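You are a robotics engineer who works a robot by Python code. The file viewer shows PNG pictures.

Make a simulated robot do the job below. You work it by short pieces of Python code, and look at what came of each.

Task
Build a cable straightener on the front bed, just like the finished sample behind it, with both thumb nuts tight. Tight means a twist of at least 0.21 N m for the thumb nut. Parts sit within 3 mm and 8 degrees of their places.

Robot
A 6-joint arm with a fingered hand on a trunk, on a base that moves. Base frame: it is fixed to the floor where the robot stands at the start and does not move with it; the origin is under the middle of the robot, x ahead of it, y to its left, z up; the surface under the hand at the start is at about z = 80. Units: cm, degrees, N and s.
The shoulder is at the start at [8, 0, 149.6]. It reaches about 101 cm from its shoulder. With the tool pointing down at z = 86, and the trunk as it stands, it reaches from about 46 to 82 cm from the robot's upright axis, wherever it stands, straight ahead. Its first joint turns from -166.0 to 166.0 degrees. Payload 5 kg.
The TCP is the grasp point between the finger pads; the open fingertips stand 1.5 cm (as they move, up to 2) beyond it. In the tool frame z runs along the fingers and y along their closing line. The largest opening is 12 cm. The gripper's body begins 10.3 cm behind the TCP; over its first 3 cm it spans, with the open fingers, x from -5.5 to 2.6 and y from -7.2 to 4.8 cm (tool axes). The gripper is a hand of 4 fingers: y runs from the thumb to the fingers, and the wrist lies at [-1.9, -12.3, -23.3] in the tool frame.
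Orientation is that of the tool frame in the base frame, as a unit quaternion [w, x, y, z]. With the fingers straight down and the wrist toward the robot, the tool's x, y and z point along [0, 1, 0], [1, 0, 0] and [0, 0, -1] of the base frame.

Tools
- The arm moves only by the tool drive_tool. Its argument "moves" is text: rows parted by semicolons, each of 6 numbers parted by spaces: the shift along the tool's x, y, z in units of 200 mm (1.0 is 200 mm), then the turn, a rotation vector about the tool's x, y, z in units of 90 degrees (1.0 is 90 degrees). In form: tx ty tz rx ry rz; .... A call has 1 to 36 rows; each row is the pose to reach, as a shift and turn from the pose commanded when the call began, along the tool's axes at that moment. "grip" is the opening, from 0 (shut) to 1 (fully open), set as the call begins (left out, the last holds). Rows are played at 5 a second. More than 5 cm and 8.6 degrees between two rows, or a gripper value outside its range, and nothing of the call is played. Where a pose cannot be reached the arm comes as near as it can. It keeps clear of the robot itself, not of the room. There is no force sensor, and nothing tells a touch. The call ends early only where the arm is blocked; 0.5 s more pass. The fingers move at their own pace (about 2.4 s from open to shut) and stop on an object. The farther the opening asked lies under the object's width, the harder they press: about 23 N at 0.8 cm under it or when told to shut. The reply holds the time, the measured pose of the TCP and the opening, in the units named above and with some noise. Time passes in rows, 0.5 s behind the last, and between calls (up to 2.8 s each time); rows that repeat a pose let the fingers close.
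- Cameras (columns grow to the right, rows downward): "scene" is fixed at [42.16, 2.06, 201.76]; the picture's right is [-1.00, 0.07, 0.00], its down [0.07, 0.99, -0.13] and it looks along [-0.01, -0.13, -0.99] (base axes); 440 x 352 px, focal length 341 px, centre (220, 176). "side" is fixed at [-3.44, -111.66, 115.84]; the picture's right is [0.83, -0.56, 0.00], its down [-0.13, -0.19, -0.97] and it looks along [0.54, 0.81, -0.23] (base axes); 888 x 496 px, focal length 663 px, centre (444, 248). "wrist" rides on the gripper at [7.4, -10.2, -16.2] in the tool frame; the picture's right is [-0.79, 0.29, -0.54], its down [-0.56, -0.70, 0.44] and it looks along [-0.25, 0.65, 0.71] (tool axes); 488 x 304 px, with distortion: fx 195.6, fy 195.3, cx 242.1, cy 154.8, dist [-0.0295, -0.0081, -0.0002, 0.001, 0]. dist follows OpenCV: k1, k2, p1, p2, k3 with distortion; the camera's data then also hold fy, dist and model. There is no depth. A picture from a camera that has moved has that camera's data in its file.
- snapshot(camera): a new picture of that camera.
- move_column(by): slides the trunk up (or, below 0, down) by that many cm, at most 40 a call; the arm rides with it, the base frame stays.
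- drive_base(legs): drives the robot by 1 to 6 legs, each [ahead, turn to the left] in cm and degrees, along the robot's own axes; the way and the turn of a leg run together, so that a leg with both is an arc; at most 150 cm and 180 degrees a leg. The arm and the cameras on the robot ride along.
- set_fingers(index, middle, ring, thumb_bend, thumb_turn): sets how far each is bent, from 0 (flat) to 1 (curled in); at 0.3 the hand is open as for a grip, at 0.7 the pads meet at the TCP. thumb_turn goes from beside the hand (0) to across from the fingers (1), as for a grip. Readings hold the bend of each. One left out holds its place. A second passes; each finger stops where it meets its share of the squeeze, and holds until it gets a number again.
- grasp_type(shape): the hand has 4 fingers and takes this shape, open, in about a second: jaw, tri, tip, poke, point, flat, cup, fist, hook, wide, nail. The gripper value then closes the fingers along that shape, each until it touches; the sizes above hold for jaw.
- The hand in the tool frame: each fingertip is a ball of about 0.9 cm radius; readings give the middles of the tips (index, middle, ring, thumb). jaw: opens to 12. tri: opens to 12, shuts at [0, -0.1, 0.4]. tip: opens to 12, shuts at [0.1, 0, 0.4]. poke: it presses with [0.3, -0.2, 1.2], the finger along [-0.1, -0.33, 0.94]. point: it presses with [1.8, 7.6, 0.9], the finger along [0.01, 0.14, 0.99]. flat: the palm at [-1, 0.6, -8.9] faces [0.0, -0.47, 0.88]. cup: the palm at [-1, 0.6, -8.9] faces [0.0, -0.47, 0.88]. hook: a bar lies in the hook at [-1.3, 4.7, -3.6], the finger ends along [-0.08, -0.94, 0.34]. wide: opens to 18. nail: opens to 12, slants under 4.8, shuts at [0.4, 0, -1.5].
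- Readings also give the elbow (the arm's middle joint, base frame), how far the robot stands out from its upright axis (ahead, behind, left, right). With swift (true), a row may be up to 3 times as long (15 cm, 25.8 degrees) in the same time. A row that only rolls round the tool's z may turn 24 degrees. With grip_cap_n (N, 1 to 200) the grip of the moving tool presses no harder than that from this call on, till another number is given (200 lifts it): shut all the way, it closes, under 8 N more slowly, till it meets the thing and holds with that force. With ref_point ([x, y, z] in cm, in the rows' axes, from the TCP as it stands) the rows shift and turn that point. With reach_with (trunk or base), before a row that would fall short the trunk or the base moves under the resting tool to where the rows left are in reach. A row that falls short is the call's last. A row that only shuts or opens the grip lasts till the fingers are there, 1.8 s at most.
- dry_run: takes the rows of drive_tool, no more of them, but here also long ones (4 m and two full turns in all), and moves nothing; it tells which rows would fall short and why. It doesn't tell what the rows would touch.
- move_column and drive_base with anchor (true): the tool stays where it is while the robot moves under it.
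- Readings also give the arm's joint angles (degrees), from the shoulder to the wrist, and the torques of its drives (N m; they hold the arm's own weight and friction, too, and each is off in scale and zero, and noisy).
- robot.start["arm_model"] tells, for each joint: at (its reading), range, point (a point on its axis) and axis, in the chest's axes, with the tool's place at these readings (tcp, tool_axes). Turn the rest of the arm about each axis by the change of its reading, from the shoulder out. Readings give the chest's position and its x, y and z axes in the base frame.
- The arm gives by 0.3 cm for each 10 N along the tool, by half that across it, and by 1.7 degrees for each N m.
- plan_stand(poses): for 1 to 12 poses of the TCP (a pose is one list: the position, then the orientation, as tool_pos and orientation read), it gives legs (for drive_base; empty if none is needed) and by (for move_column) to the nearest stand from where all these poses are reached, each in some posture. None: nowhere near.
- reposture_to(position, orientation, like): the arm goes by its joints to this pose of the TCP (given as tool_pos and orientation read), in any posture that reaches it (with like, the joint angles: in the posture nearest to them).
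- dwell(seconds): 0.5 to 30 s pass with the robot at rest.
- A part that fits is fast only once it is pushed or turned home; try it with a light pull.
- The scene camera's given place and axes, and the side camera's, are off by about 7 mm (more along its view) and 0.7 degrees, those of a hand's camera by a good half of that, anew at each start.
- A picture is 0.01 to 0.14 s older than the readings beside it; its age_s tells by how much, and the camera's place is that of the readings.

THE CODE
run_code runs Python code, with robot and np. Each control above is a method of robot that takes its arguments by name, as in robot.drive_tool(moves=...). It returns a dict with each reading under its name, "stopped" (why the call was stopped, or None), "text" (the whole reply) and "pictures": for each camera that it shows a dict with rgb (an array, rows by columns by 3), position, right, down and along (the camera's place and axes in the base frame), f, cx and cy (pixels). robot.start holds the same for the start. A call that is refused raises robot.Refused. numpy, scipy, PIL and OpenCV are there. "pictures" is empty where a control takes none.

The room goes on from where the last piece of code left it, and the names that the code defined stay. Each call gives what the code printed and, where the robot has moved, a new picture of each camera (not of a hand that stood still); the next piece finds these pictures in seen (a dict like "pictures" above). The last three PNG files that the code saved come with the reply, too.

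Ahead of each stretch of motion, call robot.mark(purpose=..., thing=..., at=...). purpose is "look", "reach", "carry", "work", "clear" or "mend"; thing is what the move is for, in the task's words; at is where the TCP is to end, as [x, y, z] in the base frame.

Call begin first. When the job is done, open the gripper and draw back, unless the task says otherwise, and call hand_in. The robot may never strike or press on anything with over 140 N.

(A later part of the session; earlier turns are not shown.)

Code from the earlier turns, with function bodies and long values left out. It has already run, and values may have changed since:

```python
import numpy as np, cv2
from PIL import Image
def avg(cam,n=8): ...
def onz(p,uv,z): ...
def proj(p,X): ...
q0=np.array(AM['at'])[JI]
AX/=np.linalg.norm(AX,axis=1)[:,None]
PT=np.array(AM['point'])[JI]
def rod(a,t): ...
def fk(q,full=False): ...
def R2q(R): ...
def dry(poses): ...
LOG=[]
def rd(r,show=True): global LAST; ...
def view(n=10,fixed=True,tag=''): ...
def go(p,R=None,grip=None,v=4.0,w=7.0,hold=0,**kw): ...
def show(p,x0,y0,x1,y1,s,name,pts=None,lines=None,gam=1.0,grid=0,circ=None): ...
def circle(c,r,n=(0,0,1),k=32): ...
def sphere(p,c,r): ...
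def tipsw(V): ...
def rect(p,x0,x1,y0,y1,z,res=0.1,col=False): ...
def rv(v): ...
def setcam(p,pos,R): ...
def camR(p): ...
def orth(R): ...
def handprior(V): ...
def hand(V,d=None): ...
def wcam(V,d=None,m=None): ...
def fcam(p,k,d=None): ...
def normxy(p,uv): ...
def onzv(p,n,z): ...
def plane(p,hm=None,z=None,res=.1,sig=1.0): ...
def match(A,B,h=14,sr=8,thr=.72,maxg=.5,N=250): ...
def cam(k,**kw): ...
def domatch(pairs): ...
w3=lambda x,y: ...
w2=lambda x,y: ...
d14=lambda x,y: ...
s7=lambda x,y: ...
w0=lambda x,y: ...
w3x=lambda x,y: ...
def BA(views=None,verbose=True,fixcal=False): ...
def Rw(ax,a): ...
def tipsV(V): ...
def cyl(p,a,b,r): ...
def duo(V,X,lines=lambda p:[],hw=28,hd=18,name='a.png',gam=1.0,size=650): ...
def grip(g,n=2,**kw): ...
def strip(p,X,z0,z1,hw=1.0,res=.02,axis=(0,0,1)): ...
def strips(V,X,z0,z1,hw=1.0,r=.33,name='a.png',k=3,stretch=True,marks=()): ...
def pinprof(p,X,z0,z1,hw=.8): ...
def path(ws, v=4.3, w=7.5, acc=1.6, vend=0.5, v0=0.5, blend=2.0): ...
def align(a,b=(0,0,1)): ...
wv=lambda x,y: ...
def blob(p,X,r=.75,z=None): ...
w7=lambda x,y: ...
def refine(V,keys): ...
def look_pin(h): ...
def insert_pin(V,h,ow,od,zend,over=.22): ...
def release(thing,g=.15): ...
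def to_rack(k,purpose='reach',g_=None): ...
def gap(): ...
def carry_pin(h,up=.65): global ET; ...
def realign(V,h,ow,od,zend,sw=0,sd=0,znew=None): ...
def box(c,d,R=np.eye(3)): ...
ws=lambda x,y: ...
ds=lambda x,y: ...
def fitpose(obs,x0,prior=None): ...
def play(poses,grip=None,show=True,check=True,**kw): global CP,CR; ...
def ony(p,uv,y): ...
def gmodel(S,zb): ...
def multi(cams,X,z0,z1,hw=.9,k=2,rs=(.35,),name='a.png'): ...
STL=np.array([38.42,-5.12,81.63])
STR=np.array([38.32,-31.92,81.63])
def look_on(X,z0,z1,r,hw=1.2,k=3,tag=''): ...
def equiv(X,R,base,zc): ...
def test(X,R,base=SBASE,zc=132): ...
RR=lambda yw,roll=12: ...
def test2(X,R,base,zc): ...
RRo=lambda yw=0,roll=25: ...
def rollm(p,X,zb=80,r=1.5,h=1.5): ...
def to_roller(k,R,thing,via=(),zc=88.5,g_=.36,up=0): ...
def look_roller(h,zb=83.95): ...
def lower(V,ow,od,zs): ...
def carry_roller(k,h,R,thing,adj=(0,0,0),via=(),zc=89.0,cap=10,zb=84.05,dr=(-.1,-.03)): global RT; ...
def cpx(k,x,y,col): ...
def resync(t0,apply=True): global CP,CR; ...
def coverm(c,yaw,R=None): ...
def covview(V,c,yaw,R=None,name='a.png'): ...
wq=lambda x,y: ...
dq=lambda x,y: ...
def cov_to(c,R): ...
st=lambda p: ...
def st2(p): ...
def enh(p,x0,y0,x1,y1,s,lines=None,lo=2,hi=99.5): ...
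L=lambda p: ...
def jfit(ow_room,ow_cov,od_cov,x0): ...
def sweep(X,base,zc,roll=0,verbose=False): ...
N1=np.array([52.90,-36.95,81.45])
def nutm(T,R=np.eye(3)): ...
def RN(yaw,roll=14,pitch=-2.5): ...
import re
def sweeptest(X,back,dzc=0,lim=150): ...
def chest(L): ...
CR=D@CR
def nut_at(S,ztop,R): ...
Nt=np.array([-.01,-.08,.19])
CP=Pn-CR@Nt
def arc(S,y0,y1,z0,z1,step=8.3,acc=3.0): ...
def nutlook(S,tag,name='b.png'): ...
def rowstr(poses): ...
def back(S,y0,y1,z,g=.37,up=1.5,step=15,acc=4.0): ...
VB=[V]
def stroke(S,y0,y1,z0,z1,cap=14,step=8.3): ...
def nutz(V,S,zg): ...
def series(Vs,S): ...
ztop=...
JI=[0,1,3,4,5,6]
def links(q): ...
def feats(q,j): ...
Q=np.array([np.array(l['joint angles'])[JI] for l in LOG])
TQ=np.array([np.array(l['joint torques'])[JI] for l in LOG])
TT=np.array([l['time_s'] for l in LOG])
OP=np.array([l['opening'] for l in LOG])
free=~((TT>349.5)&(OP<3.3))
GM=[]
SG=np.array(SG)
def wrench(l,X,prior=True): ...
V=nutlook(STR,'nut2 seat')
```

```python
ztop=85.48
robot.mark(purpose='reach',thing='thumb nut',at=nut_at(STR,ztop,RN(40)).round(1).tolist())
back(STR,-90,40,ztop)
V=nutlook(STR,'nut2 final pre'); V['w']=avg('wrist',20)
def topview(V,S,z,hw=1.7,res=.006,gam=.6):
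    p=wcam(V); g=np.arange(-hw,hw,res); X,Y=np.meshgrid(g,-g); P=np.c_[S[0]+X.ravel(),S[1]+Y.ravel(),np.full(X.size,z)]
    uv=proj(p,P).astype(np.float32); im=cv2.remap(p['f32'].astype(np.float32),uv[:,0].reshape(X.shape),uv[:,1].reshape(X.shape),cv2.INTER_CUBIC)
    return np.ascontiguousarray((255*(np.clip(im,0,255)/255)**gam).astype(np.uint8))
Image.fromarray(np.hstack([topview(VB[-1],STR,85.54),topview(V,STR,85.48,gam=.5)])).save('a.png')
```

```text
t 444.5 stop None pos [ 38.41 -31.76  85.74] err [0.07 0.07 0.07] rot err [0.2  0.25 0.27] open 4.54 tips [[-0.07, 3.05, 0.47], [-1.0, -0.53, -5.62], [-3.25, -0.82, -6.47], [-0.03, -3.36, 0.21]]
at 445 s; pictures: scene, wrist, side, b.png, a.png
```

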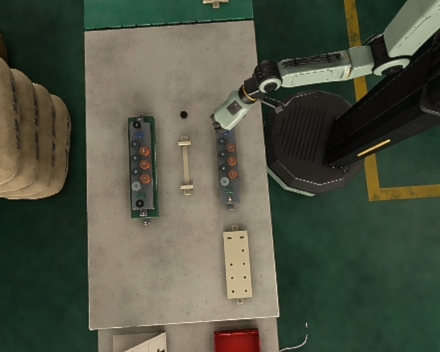

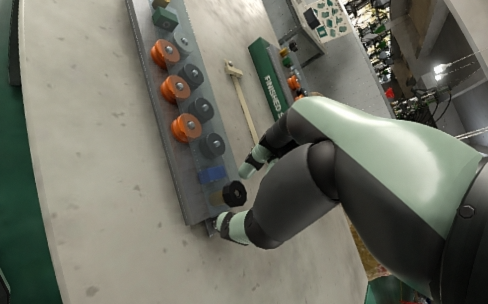

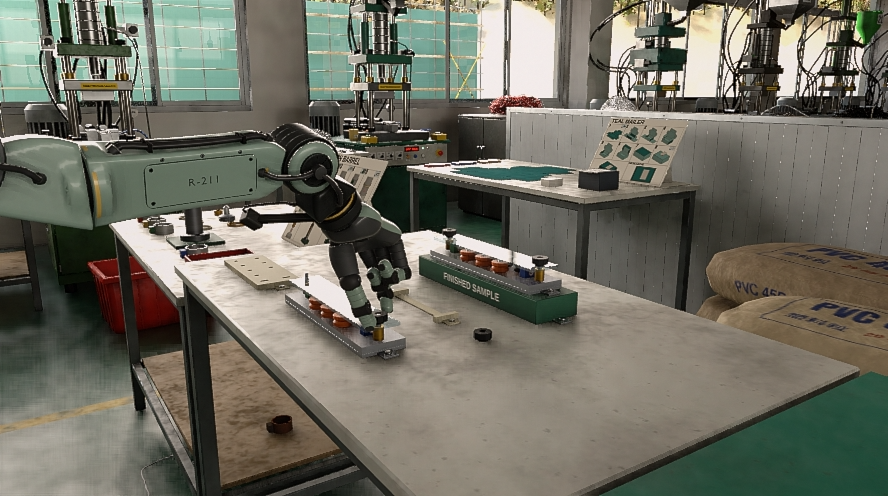

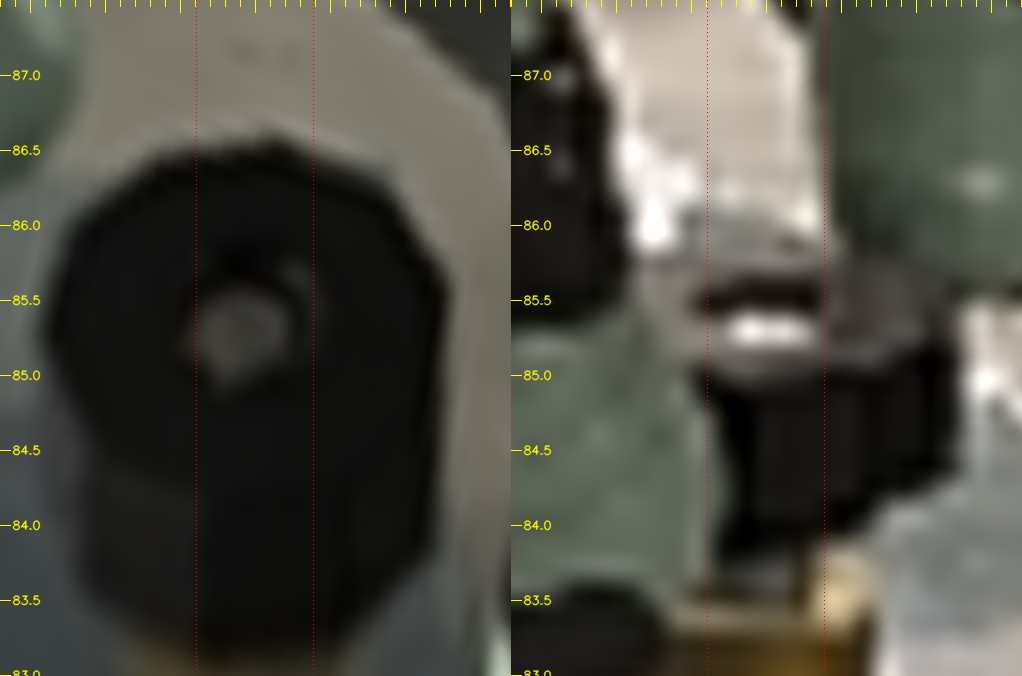

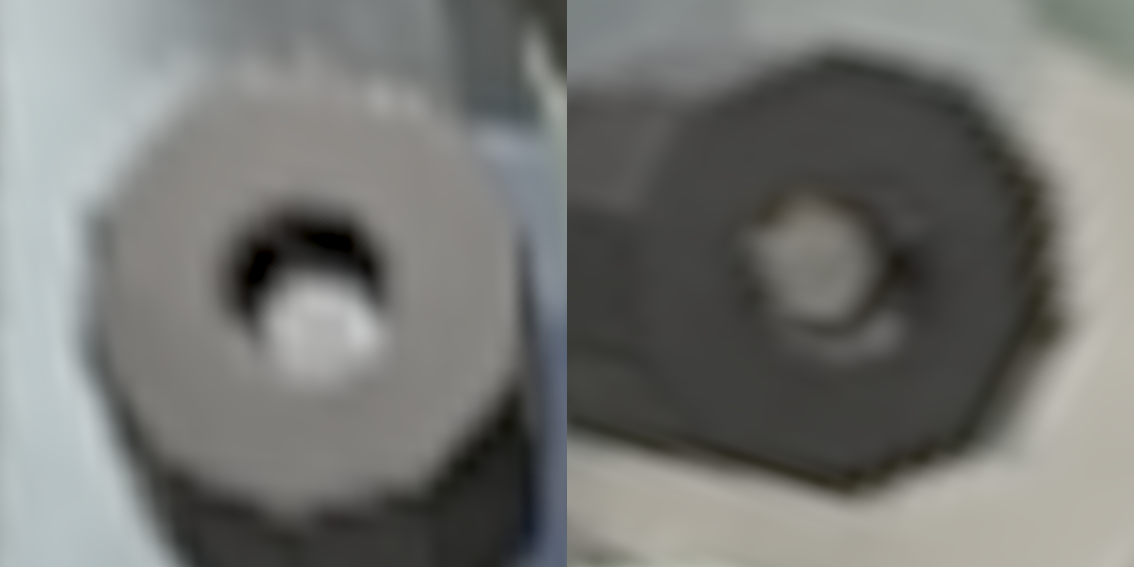

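```python
robot.mark(purpose='work',thing='thumb nut',at=nut_at(STR,ztop,RN(5)).round(1).tolist())
grip(0,1,grip_cap_n=200)
def wr(): 
    W,s,d=wrench(LAST,None); print('   F',W[:3].round(1),'M',W[3:].round(2),'gap',round(gap(),2),'d',d.round(2)); return W
wr(); ims=[topview(V,STR,85.48,res=.012,gam=.5)]; y=40
for y1 in (25,13):
    play(arc(STR,y,y1,ztop,ztop,step=5)); y=y1; W=wr()
    V=view(n=10,fixed=False,tag='tight'); ims.append(topview(V,STR,85.48,res=.012,gam=.5))
    if W[5]<-.45: break
Image.fromarray(cv2.resize(np.hstack(ims),None,fx=1.5,fy=1.5)).save('a.png')
```

```text
t 446.4 stop None pos [ 38.45 -31.78  85.73] err [0.11 0.05 0.06] rot err [ 0.23  0.22 -0.13] open 2.16 tips [[0.11, 1.86, 0.49], [-1.07, -0.38, -6.13], [-3.24, -0.82, -7.04], [0.1, -2.03, 0.35]]
   F [-1.6 -0.   2. ] M [-0.07  0.01  0.05] gap 3.89 d [-0.64  0.16  0.69 -0.02 -0.2  -0.03]
t 447.7 stop None pos [ 38.36 -31.69  85.64] err [-0.    0.15 -0.03] rot err [ 0.55 -0.02  0.11] open 1.98 tips [[0.09, 1.84, 0.46], [-1.08, -0.22, -6.96], [-3.27, -0.51, -7.66], [-0.3, -1.99, 0.3]]
   F [-1.3 -3.2  4.6] M [-0.06  0.04 -0.09] gap 3.85 d [ 0.98  1.73  1.53 -0.79  0.02 -0.1 ]
t 449.0 stop None pos [ 38.38 -31.73  85.67] err [0.   0.12 0.  ] rot err [ 0.3  -0.21  0.77] open 1.98 tips [[0.13, 1.77, 0.45], [-1.07, -0.3, -6.97], [-3.27, -0.51, -7.66], [-0.43, -1.97, 0.27]]
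   F [-4.3 -2.4  5.5] M [-0.    0.04 -0.23] gap 3.79 d [ 0.97  0.04  1.26 -0.49 -0.64  0.04]
at 449 s; pictures: scene, wrist, side, a.png
```

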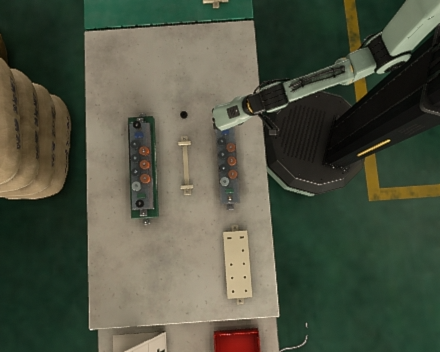

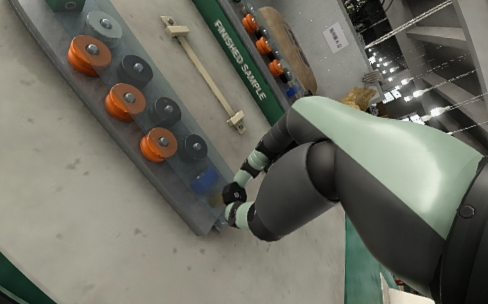

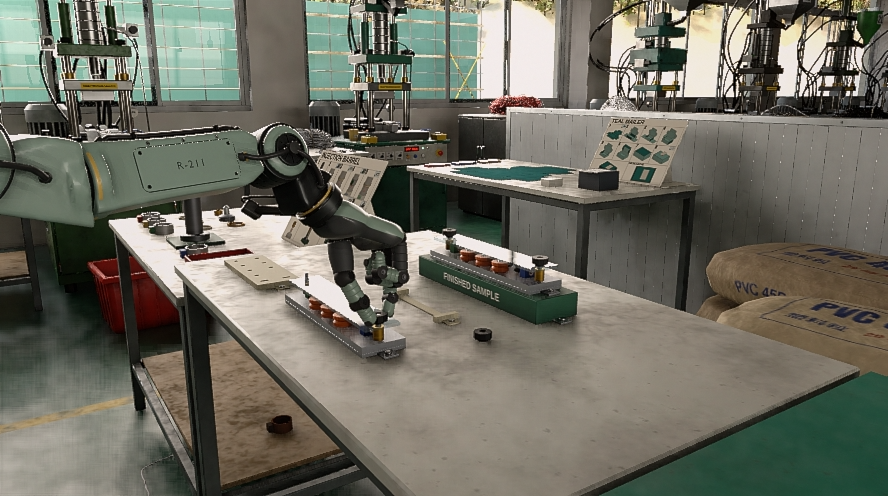

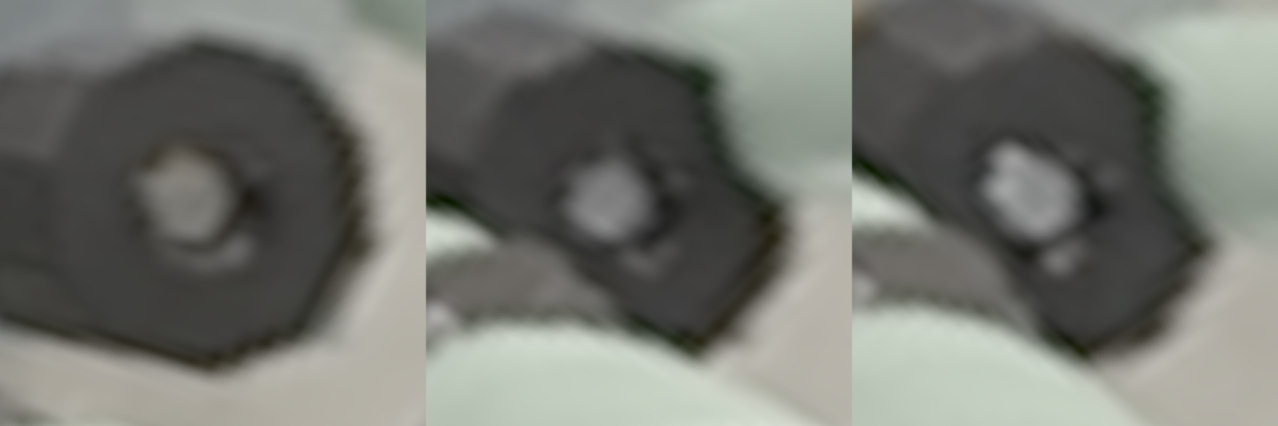

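```python
play(arc(STR,y,1,ztop,ztop,step=5)); y=1; W=wr()
Ws=[W]
for k in range(2):
    rd(robot.dwell(seconds=.5),False); Ws.append(wr())
print(np.mean(Ws,0).round(2))
V=view(n=14,fixed=False,tag='tight'); ims.append(topview(V,STR,85.48,res=.012,gam=.5))
Image.fromarray(cv2.resize(np.hstack(ims),None,fx=1.15,fy=1.15)).save('a.png')
```

```text
t 450.1 stop None pos [ 38.38 -31.71  85.8 ] err [-0.01  0.15  0.13] rot err [0.39 0.02 0.7 ] open 1.9 tips [[0.11, 1.87, 0.54], [-1.07, -0.3, -6.97], [-3.27, -0.51, -7.66], [-0.25, -2.0, 0.35]]
   F [-3.7 -2.   2.9] M [-0.03 -0.02 -0.47] gap 3.89 d [ 0.75 -1.61  0.1  -0.45 -0.92  0.2 ]
   F [-4.3 -1.9  3.4] M [ 0.03 -0.01 -0.36] gap 3.86 d [ 0.96 -2.13  0.64 -0.3  -0.91  0.15]
   F [-4.6 -0.7  3.6] M [ 0.01  0.03 -0.34] gap 3.99 d [ 0.4  -1.02  0.54 -0.04 -0.87  0.16]
[-4.17 -1.52  3.31  0.   -0.   -0.39]
at 451 s; pictures: scene, wrist, side, a.png
```

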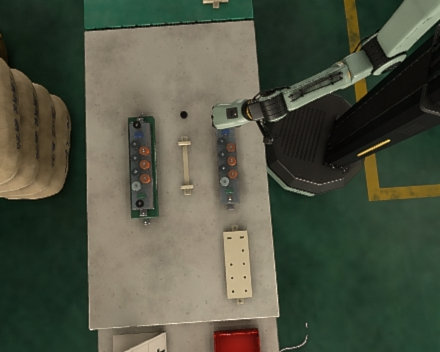

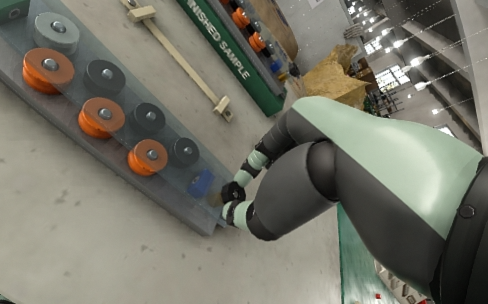

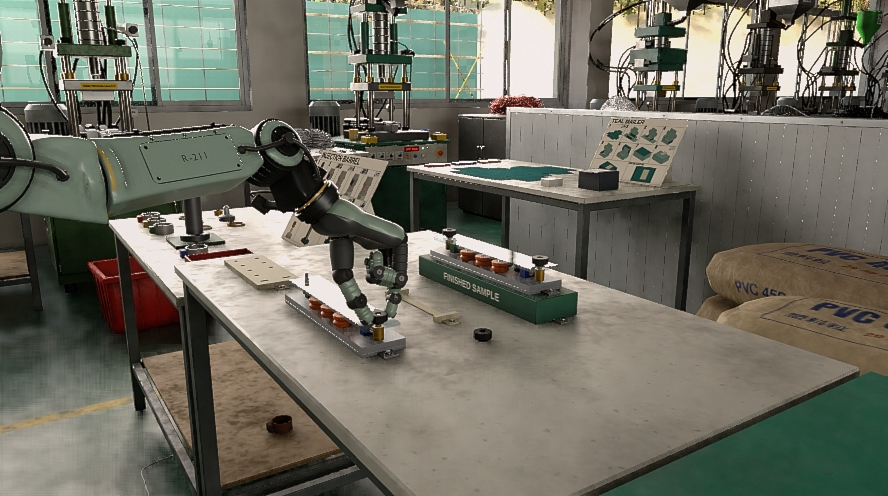

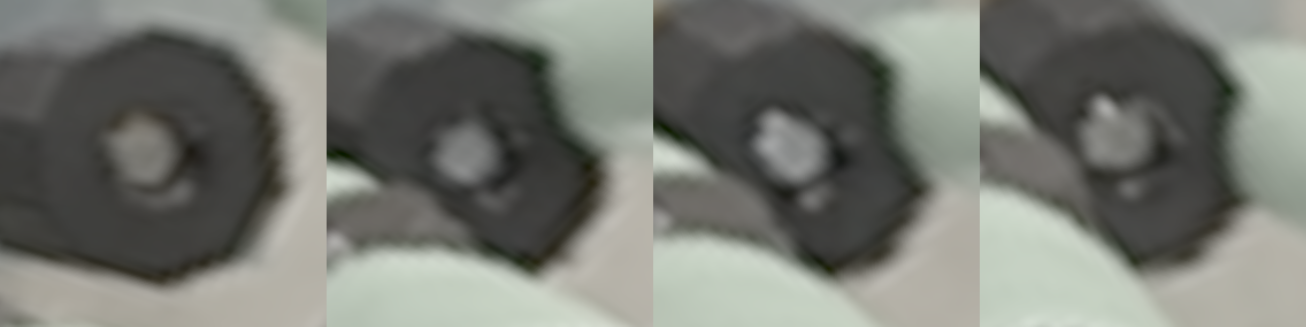

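```python
robot.mark(purpose='clear',thing='thumb nut',at=(CP+[0,0,4]).round(1).tolist())
grip(.36,1)
R=RN(5); Pg=N1-R@Nt
robot.mark(purpose='reach',thing='thumb nut',at=Pg.round(1).tolist())
ps=path([(CP+[0,0,3.5],CR),(Pg+[0,0,7],R),(Pg+[0,0,2.0],R)],blend=3); print(len(ps))
play(ps)
V=view(tag='nut1 pre'); V['d']=avg('side',8); T=tipsV(V); print(T)
a=duo(V,N1+[0,0,.6],lambda p:nutm(N1)+[(l,(0,255,0)) for l in (sphere(p,T[0],.85),sphere(p,T[3],.93))],hw=40,hd=27)
pd=fcam(V['d'],'d')
Image.fromarray(np.hstack([multi([pd],np.r_[STR[:2],85],81,86.5,hw=2.2,k=2,name=None),multi([pd],onz(pd,np.array([539.6,256.9]),89.5),85.1,90.6,hw=2.2,k=2,name=None)[:550]])).save('b.png')
```

```text
t 452.7 stop None pos [ 38.31 -31.74  85.85] err [-0.08  0.12  0.18] rot err [0.41 0.27 0.1 ] open 4.52 tips [[0.01, 3.03, 0.4], [-1.13, -0.42, -5.64], [-3.3, -0.81, -6.56], [-0.09, -3.15, 0.32]]
10
t 455.1 stop None pos [ 52.83 -36.91  83.58] err [-0.14 -0.02 -0.01] rot err [ 0.22  0.16 -0.13] open 4.52 tips [[0.01, 3.03, 0.4], [-1.07, -0.35, -5.65], [-3.3, -0.81, -6.56], [-0.09, -3.15, 0.32]]
[[ 55.95 -36.71  83.3 ]
 [ 52.3  -36.62  89.29]
 [ 51.95 -38.6   90.68]
 [ 49.8  -37.32  83.14]]
Traceback (most recent call last):
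  File "code136", line 10, in <module>
    Image.fromarray(np.hstack([multi([pd],np.r_[STR[:2],85],81,86.5,hw=2.2,k=2,name=None),multi([pd],onz(pd,np.array([539.6,256.9]),89.5),85.1,90.6,hw=2.2,k=2,name=None)[:550]])).save('b.png')
                    ~~~~~~~~~^^^^^^^^^^^^^^^^^^^^^^^^^^^^^^^^^^^^^^^^^^^^^^^^^^^^^^^^^^^^^^^^^^^^^^^^^^^^^^^^^^^^^^^^^^^^^^^^^^^^^^^^^^^^^^^^^^^^^^^^^^^^^^^^^^^^^^^^^^^^^^^^^^^^
ValueError: all the input array dimensions except for the concatenation axis must match exactly, but along dimension 0, the array at index 0 has size 551 and the array at index 1 has size 550
at 455 s; pictures: scene, wrist, side, a.png
```

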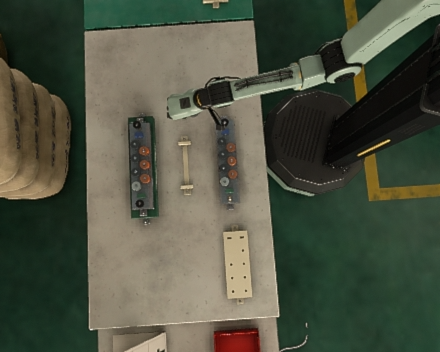

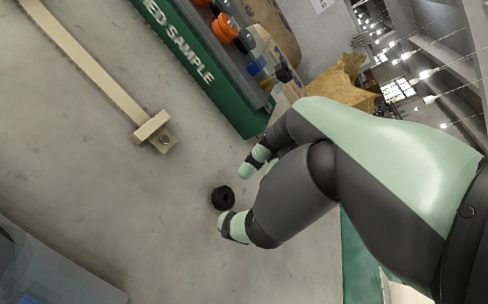

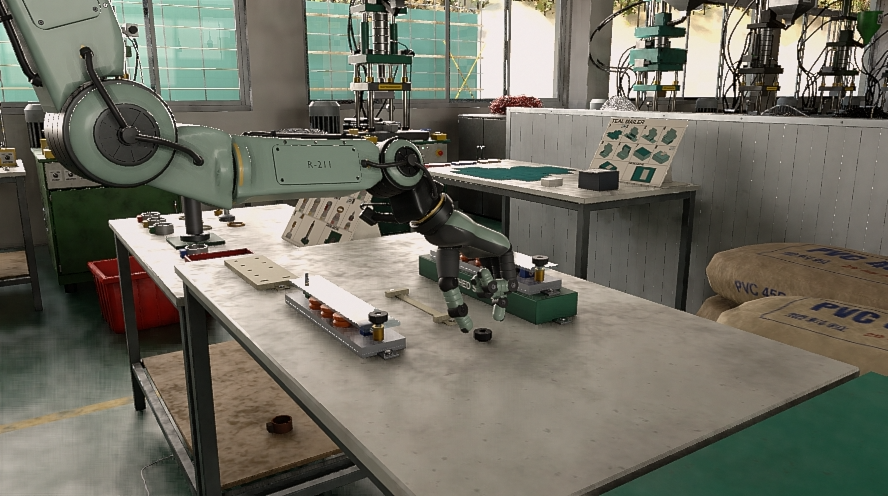

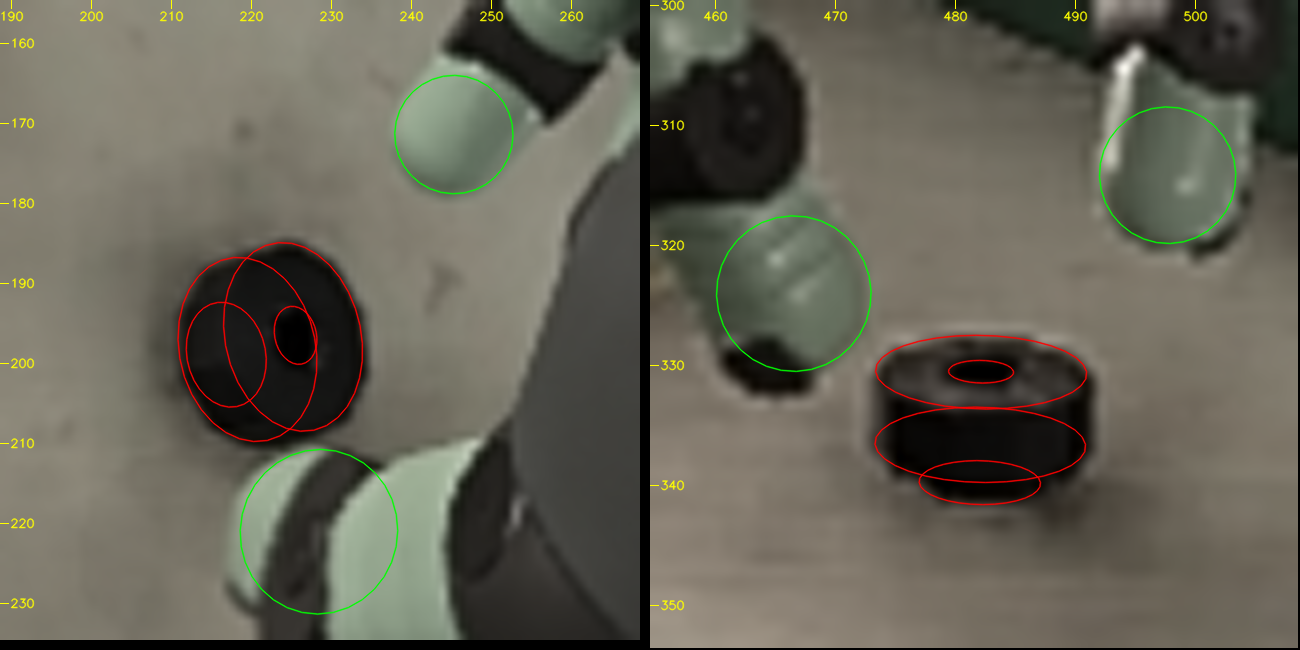

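```python
pd=fcam(V['d'],'d')
Image.fromarray(np.hstack([multi([pd],np.r_[STR[:2],85],81,86.5,hw=2.2,k=2,name=None)[:549],multi([pd],onz(pd,np.array([539.6,256.9]),89.5),85.0,90.5,hw=2.2,k=2,name=None)[:549]])).save('b.png')
play([(CP+[0,0,-z],CR) for z in (.7,1.4,1.85,2.0)])
grip(0,1,grip_cap_n=14); print(gap())
V=view(tag='nut1 grip'); T=tipsV(V); print(T)
duo(V,N1+[0,0,.2],lambda p:nutm(N1)+[(l,(0,255,0)) for l in (sphere(p,T[0],.85),sphere(p,T[3],.93))],hw=32,hd=27)
def sweeptest(X,dzc=0,lim=160):
    Xe=X-[0,0,dzc]; out=[]
    for sg in (1,-1):
        ys=[30+sg*a for a in range(0,lim+1,5)]
        rows=[(CP+[0,0,8],CR)]+[(Xe-RN(y)@Nt,RN(y)) for y in ys]
        t=dry(rows).split('\n')[0]
        if t.startswith('every'): out.append('ok to %d'%ys[-1])
        else:
            m=re.search(r'short: row ([\d, ]+).*?\(row (\d+): (.*?); short',t); out.append('%d fails(%s)'%(ys[int(m[2])-2],m[3][-30:]))
    return out
for dzc in (0,-3,-5,-7,-9): print(dzc,sweeptest(np.r_[STL[:2],86.3],dzc),sweeptest(np.r_[STL[:2],85.35],dzc))
```

```text
t 456.1 stop None pos [ 52.78 -36.85  81.72] err [-0.19  0.04  0.13] rot err [ 0.31  0.24 -0.22] open 4.54 tips [[0.01, 3.03, 0.4], [-1.07, -0.35, -5.65], [-3.3, -0.81, -6.56], [-0.09, -3.15, 0.32]]
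t 458.0 stop None pos [ 52.92 -36.8   81.68] err [-0.05  0.09  0.09] rot err [ 0.15  0.23 -0.23] open 2.4 tips [[0.14, 1.89, 0.56], [-1.16, -0.49, -6.11], [-3.3, -0.79, -7.08], [-0.13, -2.12, 0.3]]
4.027480602063776
[[ 54.84 -36.69  81.11]
 [ 52.16 -36.57  87.79]
 [ 51.96 -38.44  89.24]
 [ 50.85 -37.23  81.26]]
0 ['170 fails(the arm is stretched)', '-60 fails(the arm is stretched)'] ['170 fails(the arm is stretched)', '-60 fails(the arm is stretched)']
-3 ['185 fails(the arm is stretched)', '-75 fails(the arm is stretched)'] ['180 fails(the arm is stretched)', '-70 fails(the arm is stretched)']
-5 ['190 fails(the arm is stretched)', '-80 fails(the arm is stretched)'] ['185 fails(the arm is stretched)', '-75 fails(the arm is stretched)']
-7 ['ok to 190', '-90 fails(the arm is stretched)'] ['ok to 190', '-85 fails(the arm is stretched)']
-9 ['ok to 190', '-95 fails(the arm is stretched)'] ['ok to 190', '-90 fails(the arm is stretched)']
at 458 s; pictures: scene, wrist, side, b.png, a.png
```

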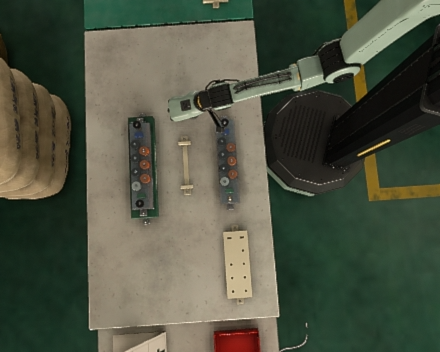

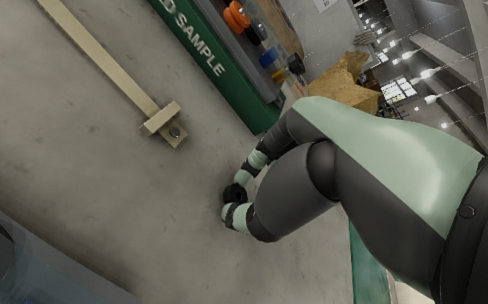

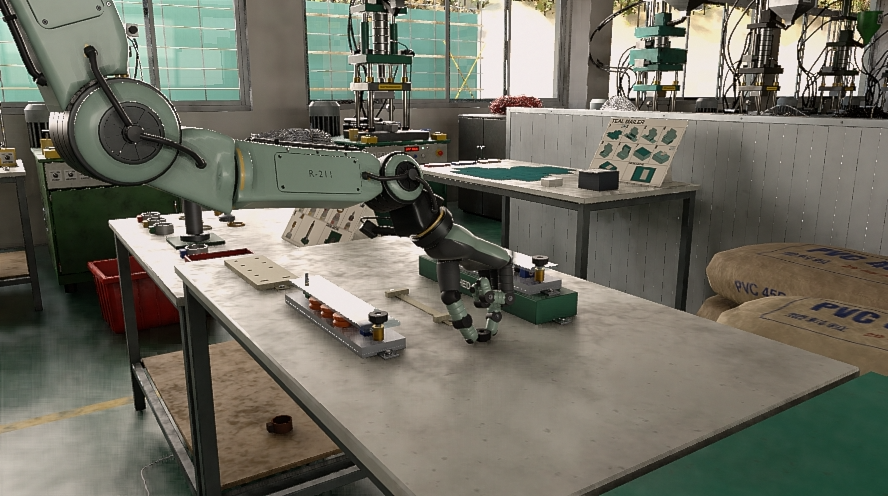

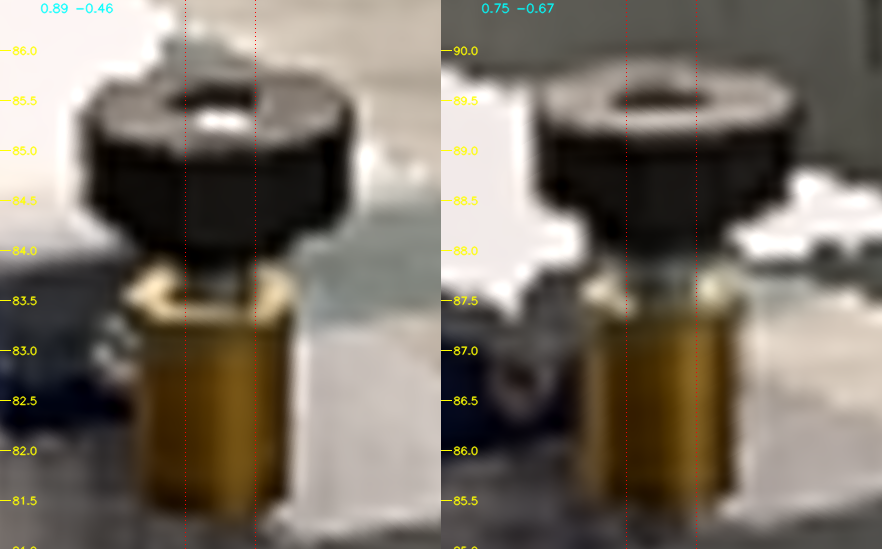

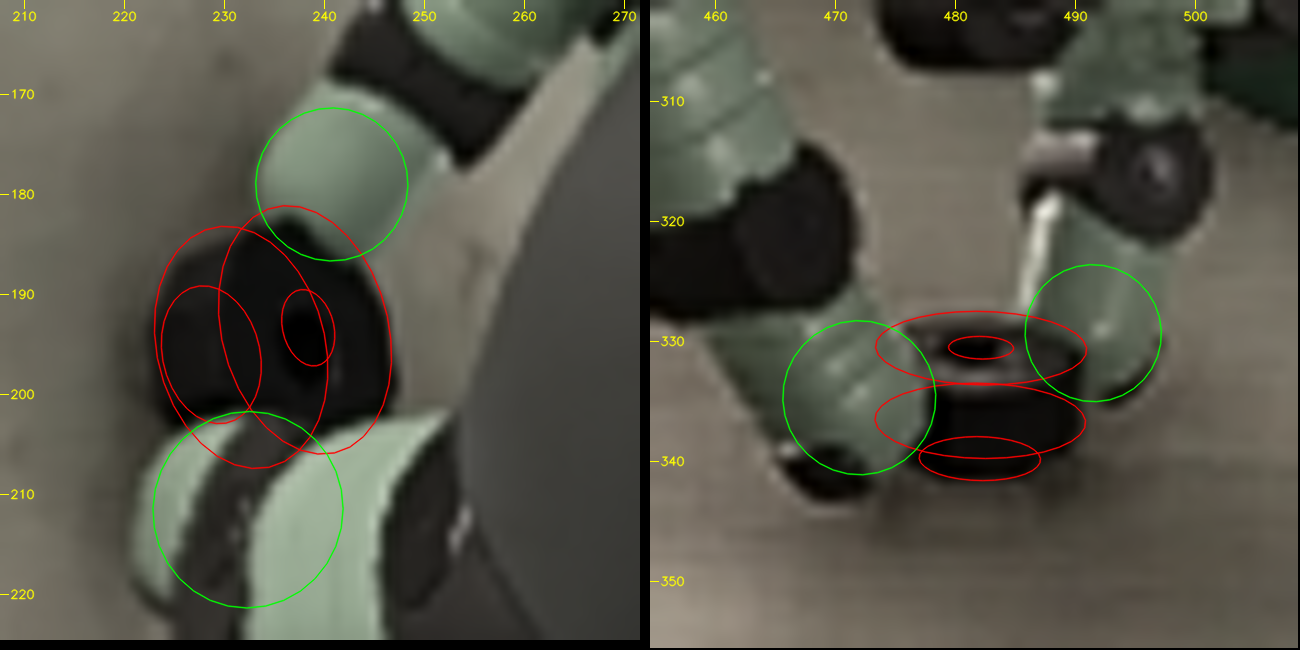

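```python
R=RN(15)
robot.mark(purpose='carry',thing='thumb nut',at=nut_at(STL,85.7,R).round(1).tolist())
ps=path([(CP+[0,0,8],CR),(nut_at(STL,95.5,R),R)],blend=5); print(len(ps))
play(ps)
z0=LAST['chest position'][2]
r=robot.move_column(by=-8); dz=r['chest position'][2]-z0; CP=CP+[0,0,dz]; rd(r); print(dz)
V=view(n=14,tag='nut1 over'); V['d']=avg('side',10); print(CP+CR@Nt)
im,ns=strips(V,np.r_[STL[:2],85.5],82.8,88.8,hw=1.6,r=.39,name='b.png',k=3); V['ns']=ns; print(ns)
```

```text
15
t 461.4 stop None pos [38.38 -4.96 95.98] err [-0.1   0.09  0.29] rot err [ 0.53  0.28 -0.21] open 2.51 tips [[0.07, 1.84, 0.38], [-1.08, -0.2, -6.92], [-3.28, -0.53, -7.78], [0.06, -2.21, 0.32]]
t 462.9 stop None pos [38.4  -5.09 87.98] err [-0.08 -0.04  0.19] rot err [ 0.52  0.28 -0.12] open 2.54 tips [[0.07, 1.84, 0.38], [-1.08, -0.2, -6.92], [-3.28, -0.53, -7.78], [0.06, -2.21, 0.32]]
-7.900000000000006
[38.42 -5.12 87.6 ]
[array([-0.5 , -0.87,  0.  ]), array([ 0.93, -0.36,  0.  ])]
at 463 s; pictures: scene, wrist, side, b.png
```

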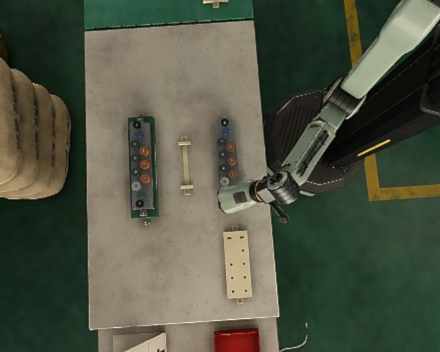

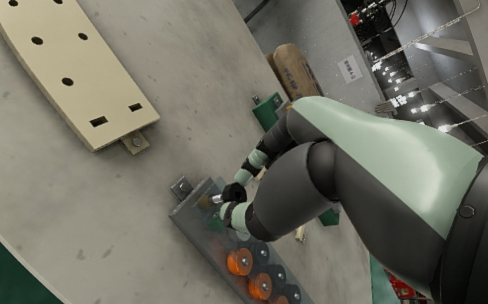

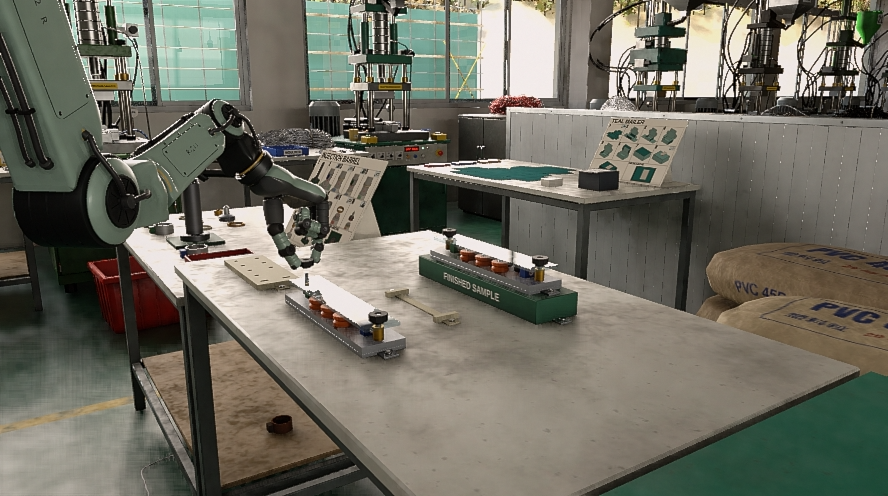

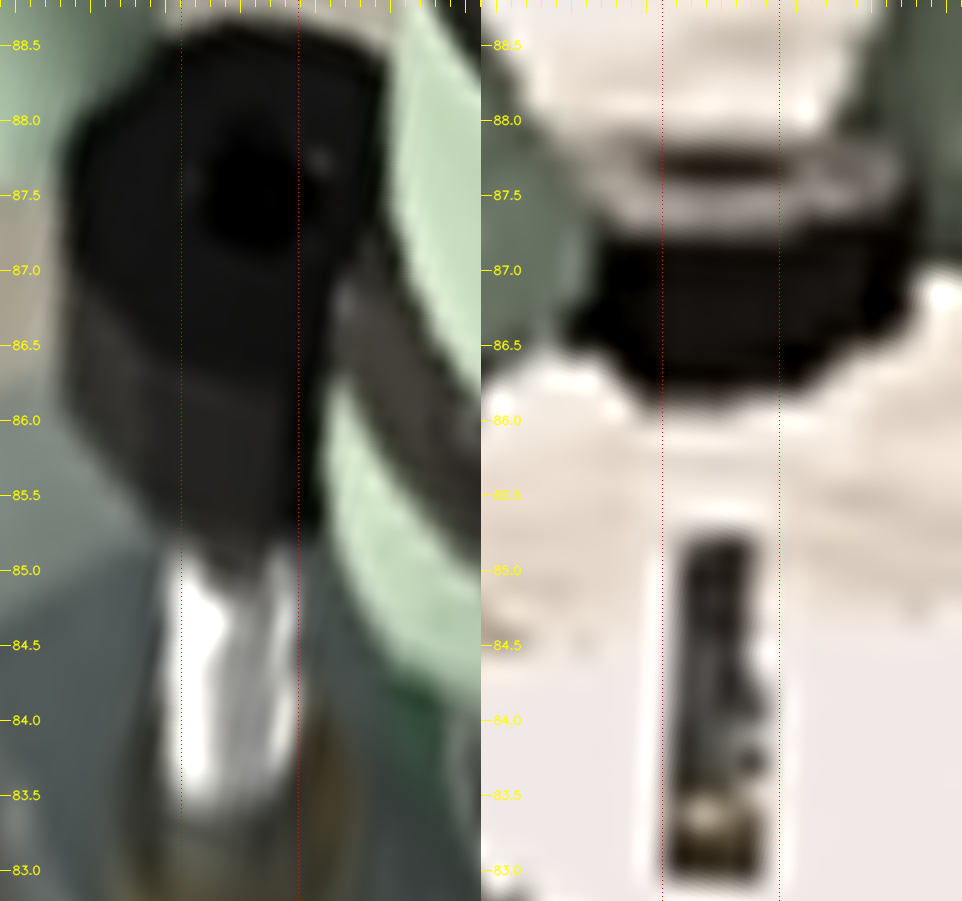

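```python
Pn=CP+CR@Nt+[-.07,-.18,.06]; Nt=np.array([-.01,-.13,.19]); CP=Pn-CR@Nt
play([(nut_at(STL,z,CR),CR) for z in (87.45,87.1,86.75,86.4,86.1,85.88,85.75)]); wr()
V=view(n=10,tag='nut1 on'); V['d']=avg('side',8)
im,ns=strips(V,np.r_[STL[:2],85.5],82.8,88,hw=1.6,r=.39,name='b.png',k=3)
```

```text
t 464.8 stop None pos [38.49 -4.74 86.15] err [-0.03  0.29  0.21] rot err [ 0.62  0.21 -0.2 ] open 2.44 tips [[0.08, 1.92, 0.53], [-1.08, -0.2, -6.92], [-3.28, -0.53, -7.78], [-0.08, -2.23, 0.29]]
   F [ 0.1  0.2 -2.4] M [0.01 0.04 0.02] gap 4.16 d [ 0.1  -0.83 -0.94  0.34 -0.17 -0.  ]
at 465 s; pictures: scene, wrist, side, b.png
```

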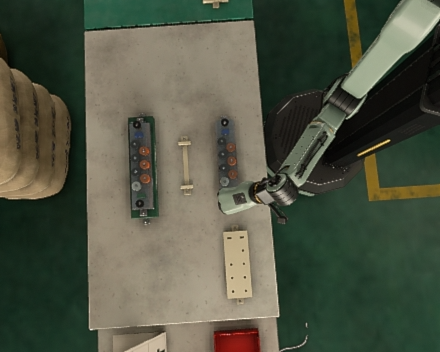

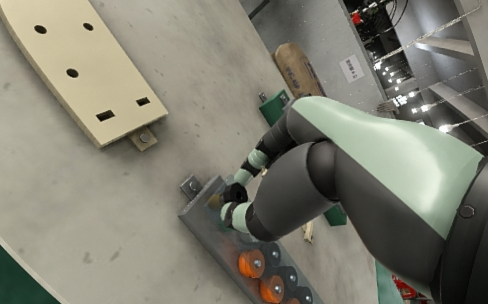

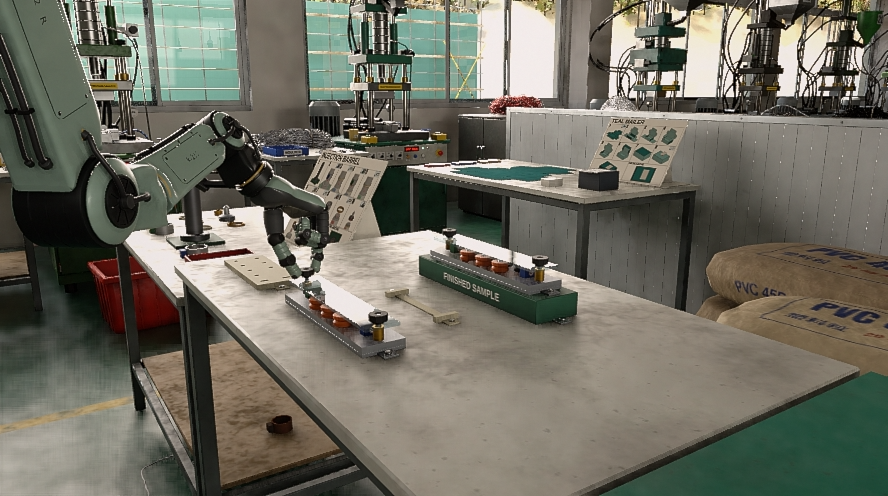

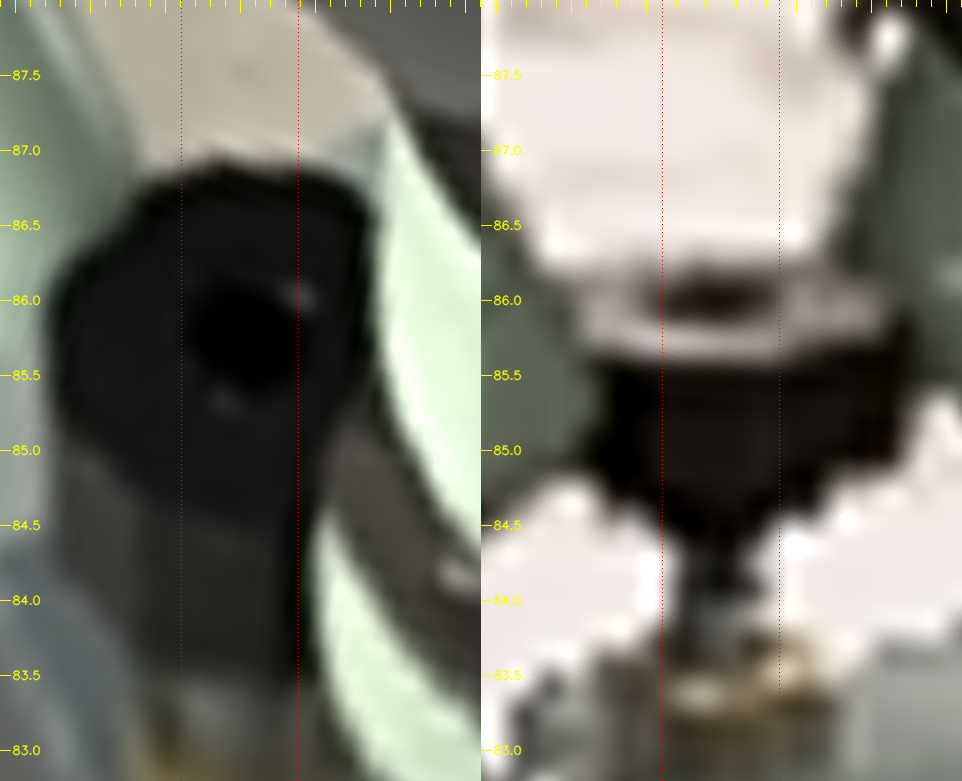

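```python
robot.mark(purpose='work',thing='thumb nut',at=nut_at(STL,85.75,RN(-70)).round(1).tolist())
play(arc(STL,15,-70,85.72,85.72)); wr(); print(LAST['joint angles'])
Nt=np.array([-.01,-.09,.19])
ztop=85.96; VC=[]
for k in range(3):
    robot.mark(purpose='reach',thing='thumb nut',at=nut_at(STL,ztop,RN(180)).round(1).tolist())
    back(STL,-70,180,ztop-.05)
    V=nutlook(STL,'nut1 b',name=None); VC.append(V); print('nutz',nutz(V,STL,ztop),LAST['joint angles'])
    if k==2: break
    pr=.12 if k==0 else .05
    stroke(STL,180,-70,ztop-pr,ztop-pr-.08); ztop-=.087; W=wr()
series(VC,STL)
```

```text
t 467.9 stop None pos [38.61 -5.1  86.11] err [0.1  0.12 0.2 ] rot err [ 0.    0.08 -0.32] open 2.47 tips [[0.13, 1.75, 0.35], [-1.08, -0.2, -6.92], [-3.28, -0.53, -7.78], [0.07, -2.13, 0.34]]
   F [-4.  -1.5 -5.7] M [ 0.01  0.02 -0.03] gap 3.88 d [-0.66 -5.11 -2.69  1.14 -0.47 -0.2 ]
[-69.1, 46.2, 0.0, 34.2, -29.1, -110.5, 112.2]
t 472.9 stop None pos [38.34 -4.93 86.22] err [0.   0.25 0.12] rot err [0.05 0.35 0.02] open 4.57 tips [[0.06, 3.19, 0.42], [-1.18, -0.51, -5.51], [-3.34, -0.81, -6.5], [0.04, -3.2, 0.33]]
nutz (np.float64(85.98), np.float64(85.598)) [-49.1, 45.7, 0.0, 35.0, 30.9, -109.6, -152.1]
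t 481.6 stop None pos [38.58 -5.02 85.97] err [0.08 0.16 0.02] rot err [ 0.08 -0.13  0.03] open 2.13 tips [[0.11, 1.82, 0.53], [-1.08, -0.16, -7.04], [-3.31, -0.43, -7.84], [0.06, -2.12, 0.35]]
gap 3.97 3.94 [0.32, 27.89, 0.33, 6.83, 0.97, -1.02, 0.06] [-0.39, 26.91, 0.2, 6.87, -1.13, -0.38, 0.08]
   F [-0.3  0.2 -2.9] M [-0.06 -0.08  0.04] gap 3.94 d [-0.52 -1.69 -1.31  0.21  0.28  0.02]
t 487.6 stop None pos [38.29 -5.08 86.05] err [-0.05  0.1   0.04] rot err [ 0.4  -0.01  0.3 ] open 4.5 tips [[0.05, 3.29, 0.52], [-1.15, -0.52, -5.59], [-3.23, -0.82, -6.57], [-0.01, -3.28, 0.33]]
nutz (np.float64(85.909), np.float64(85.506)) [-49.1, 45.2, 0.0, 36.2, 30.9, -110.0, -152.4]
t 496.1 stop None pos [38.46 -5.05 85.99] err [-0.04  0.13  0.06] rot err [0.18 0.   0.01] open 2.14 tips [[0.11, 1.72, 0.56], [-1.11, -0.3, -6.96], [-3.25, -0.42, -7.83], [0.0, -2.2, 0.33]]
gap 4.1 3.93 [0.45, 27.38, 0.58, 7.35, 0.89, -1.05, 0.03] [-0.85, 26.8, 0.6, 6.7, -0.84, -0.32, 0.1]
   F [-0.8  0.9 -3.5] M [-0.06 -0.08 -0.03] gap 3.93 d [-0.98 -1.77 -1.48  0.5   0.34  0.04]
t 501.9 stop None pos [38.26 -5.09 86.11] err [-0.08  0.09  0.19] rot err [ 0.7   0.36 -0.07] open 4.58 tips [[0.03, 3.24, 0.52], [-1.17, -0.38, -5.54], [-3.39, -0.83, -6.64], [-0.02, -3.21, 0.34]]
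nutz (np.float64(85.82), np.float64(85.421)) [-48.9, 45.5, 0.0, 35.3, 31.2, -109.6, -152.5]
at 502 s; pictures: scene, wrist, side, a.png
```

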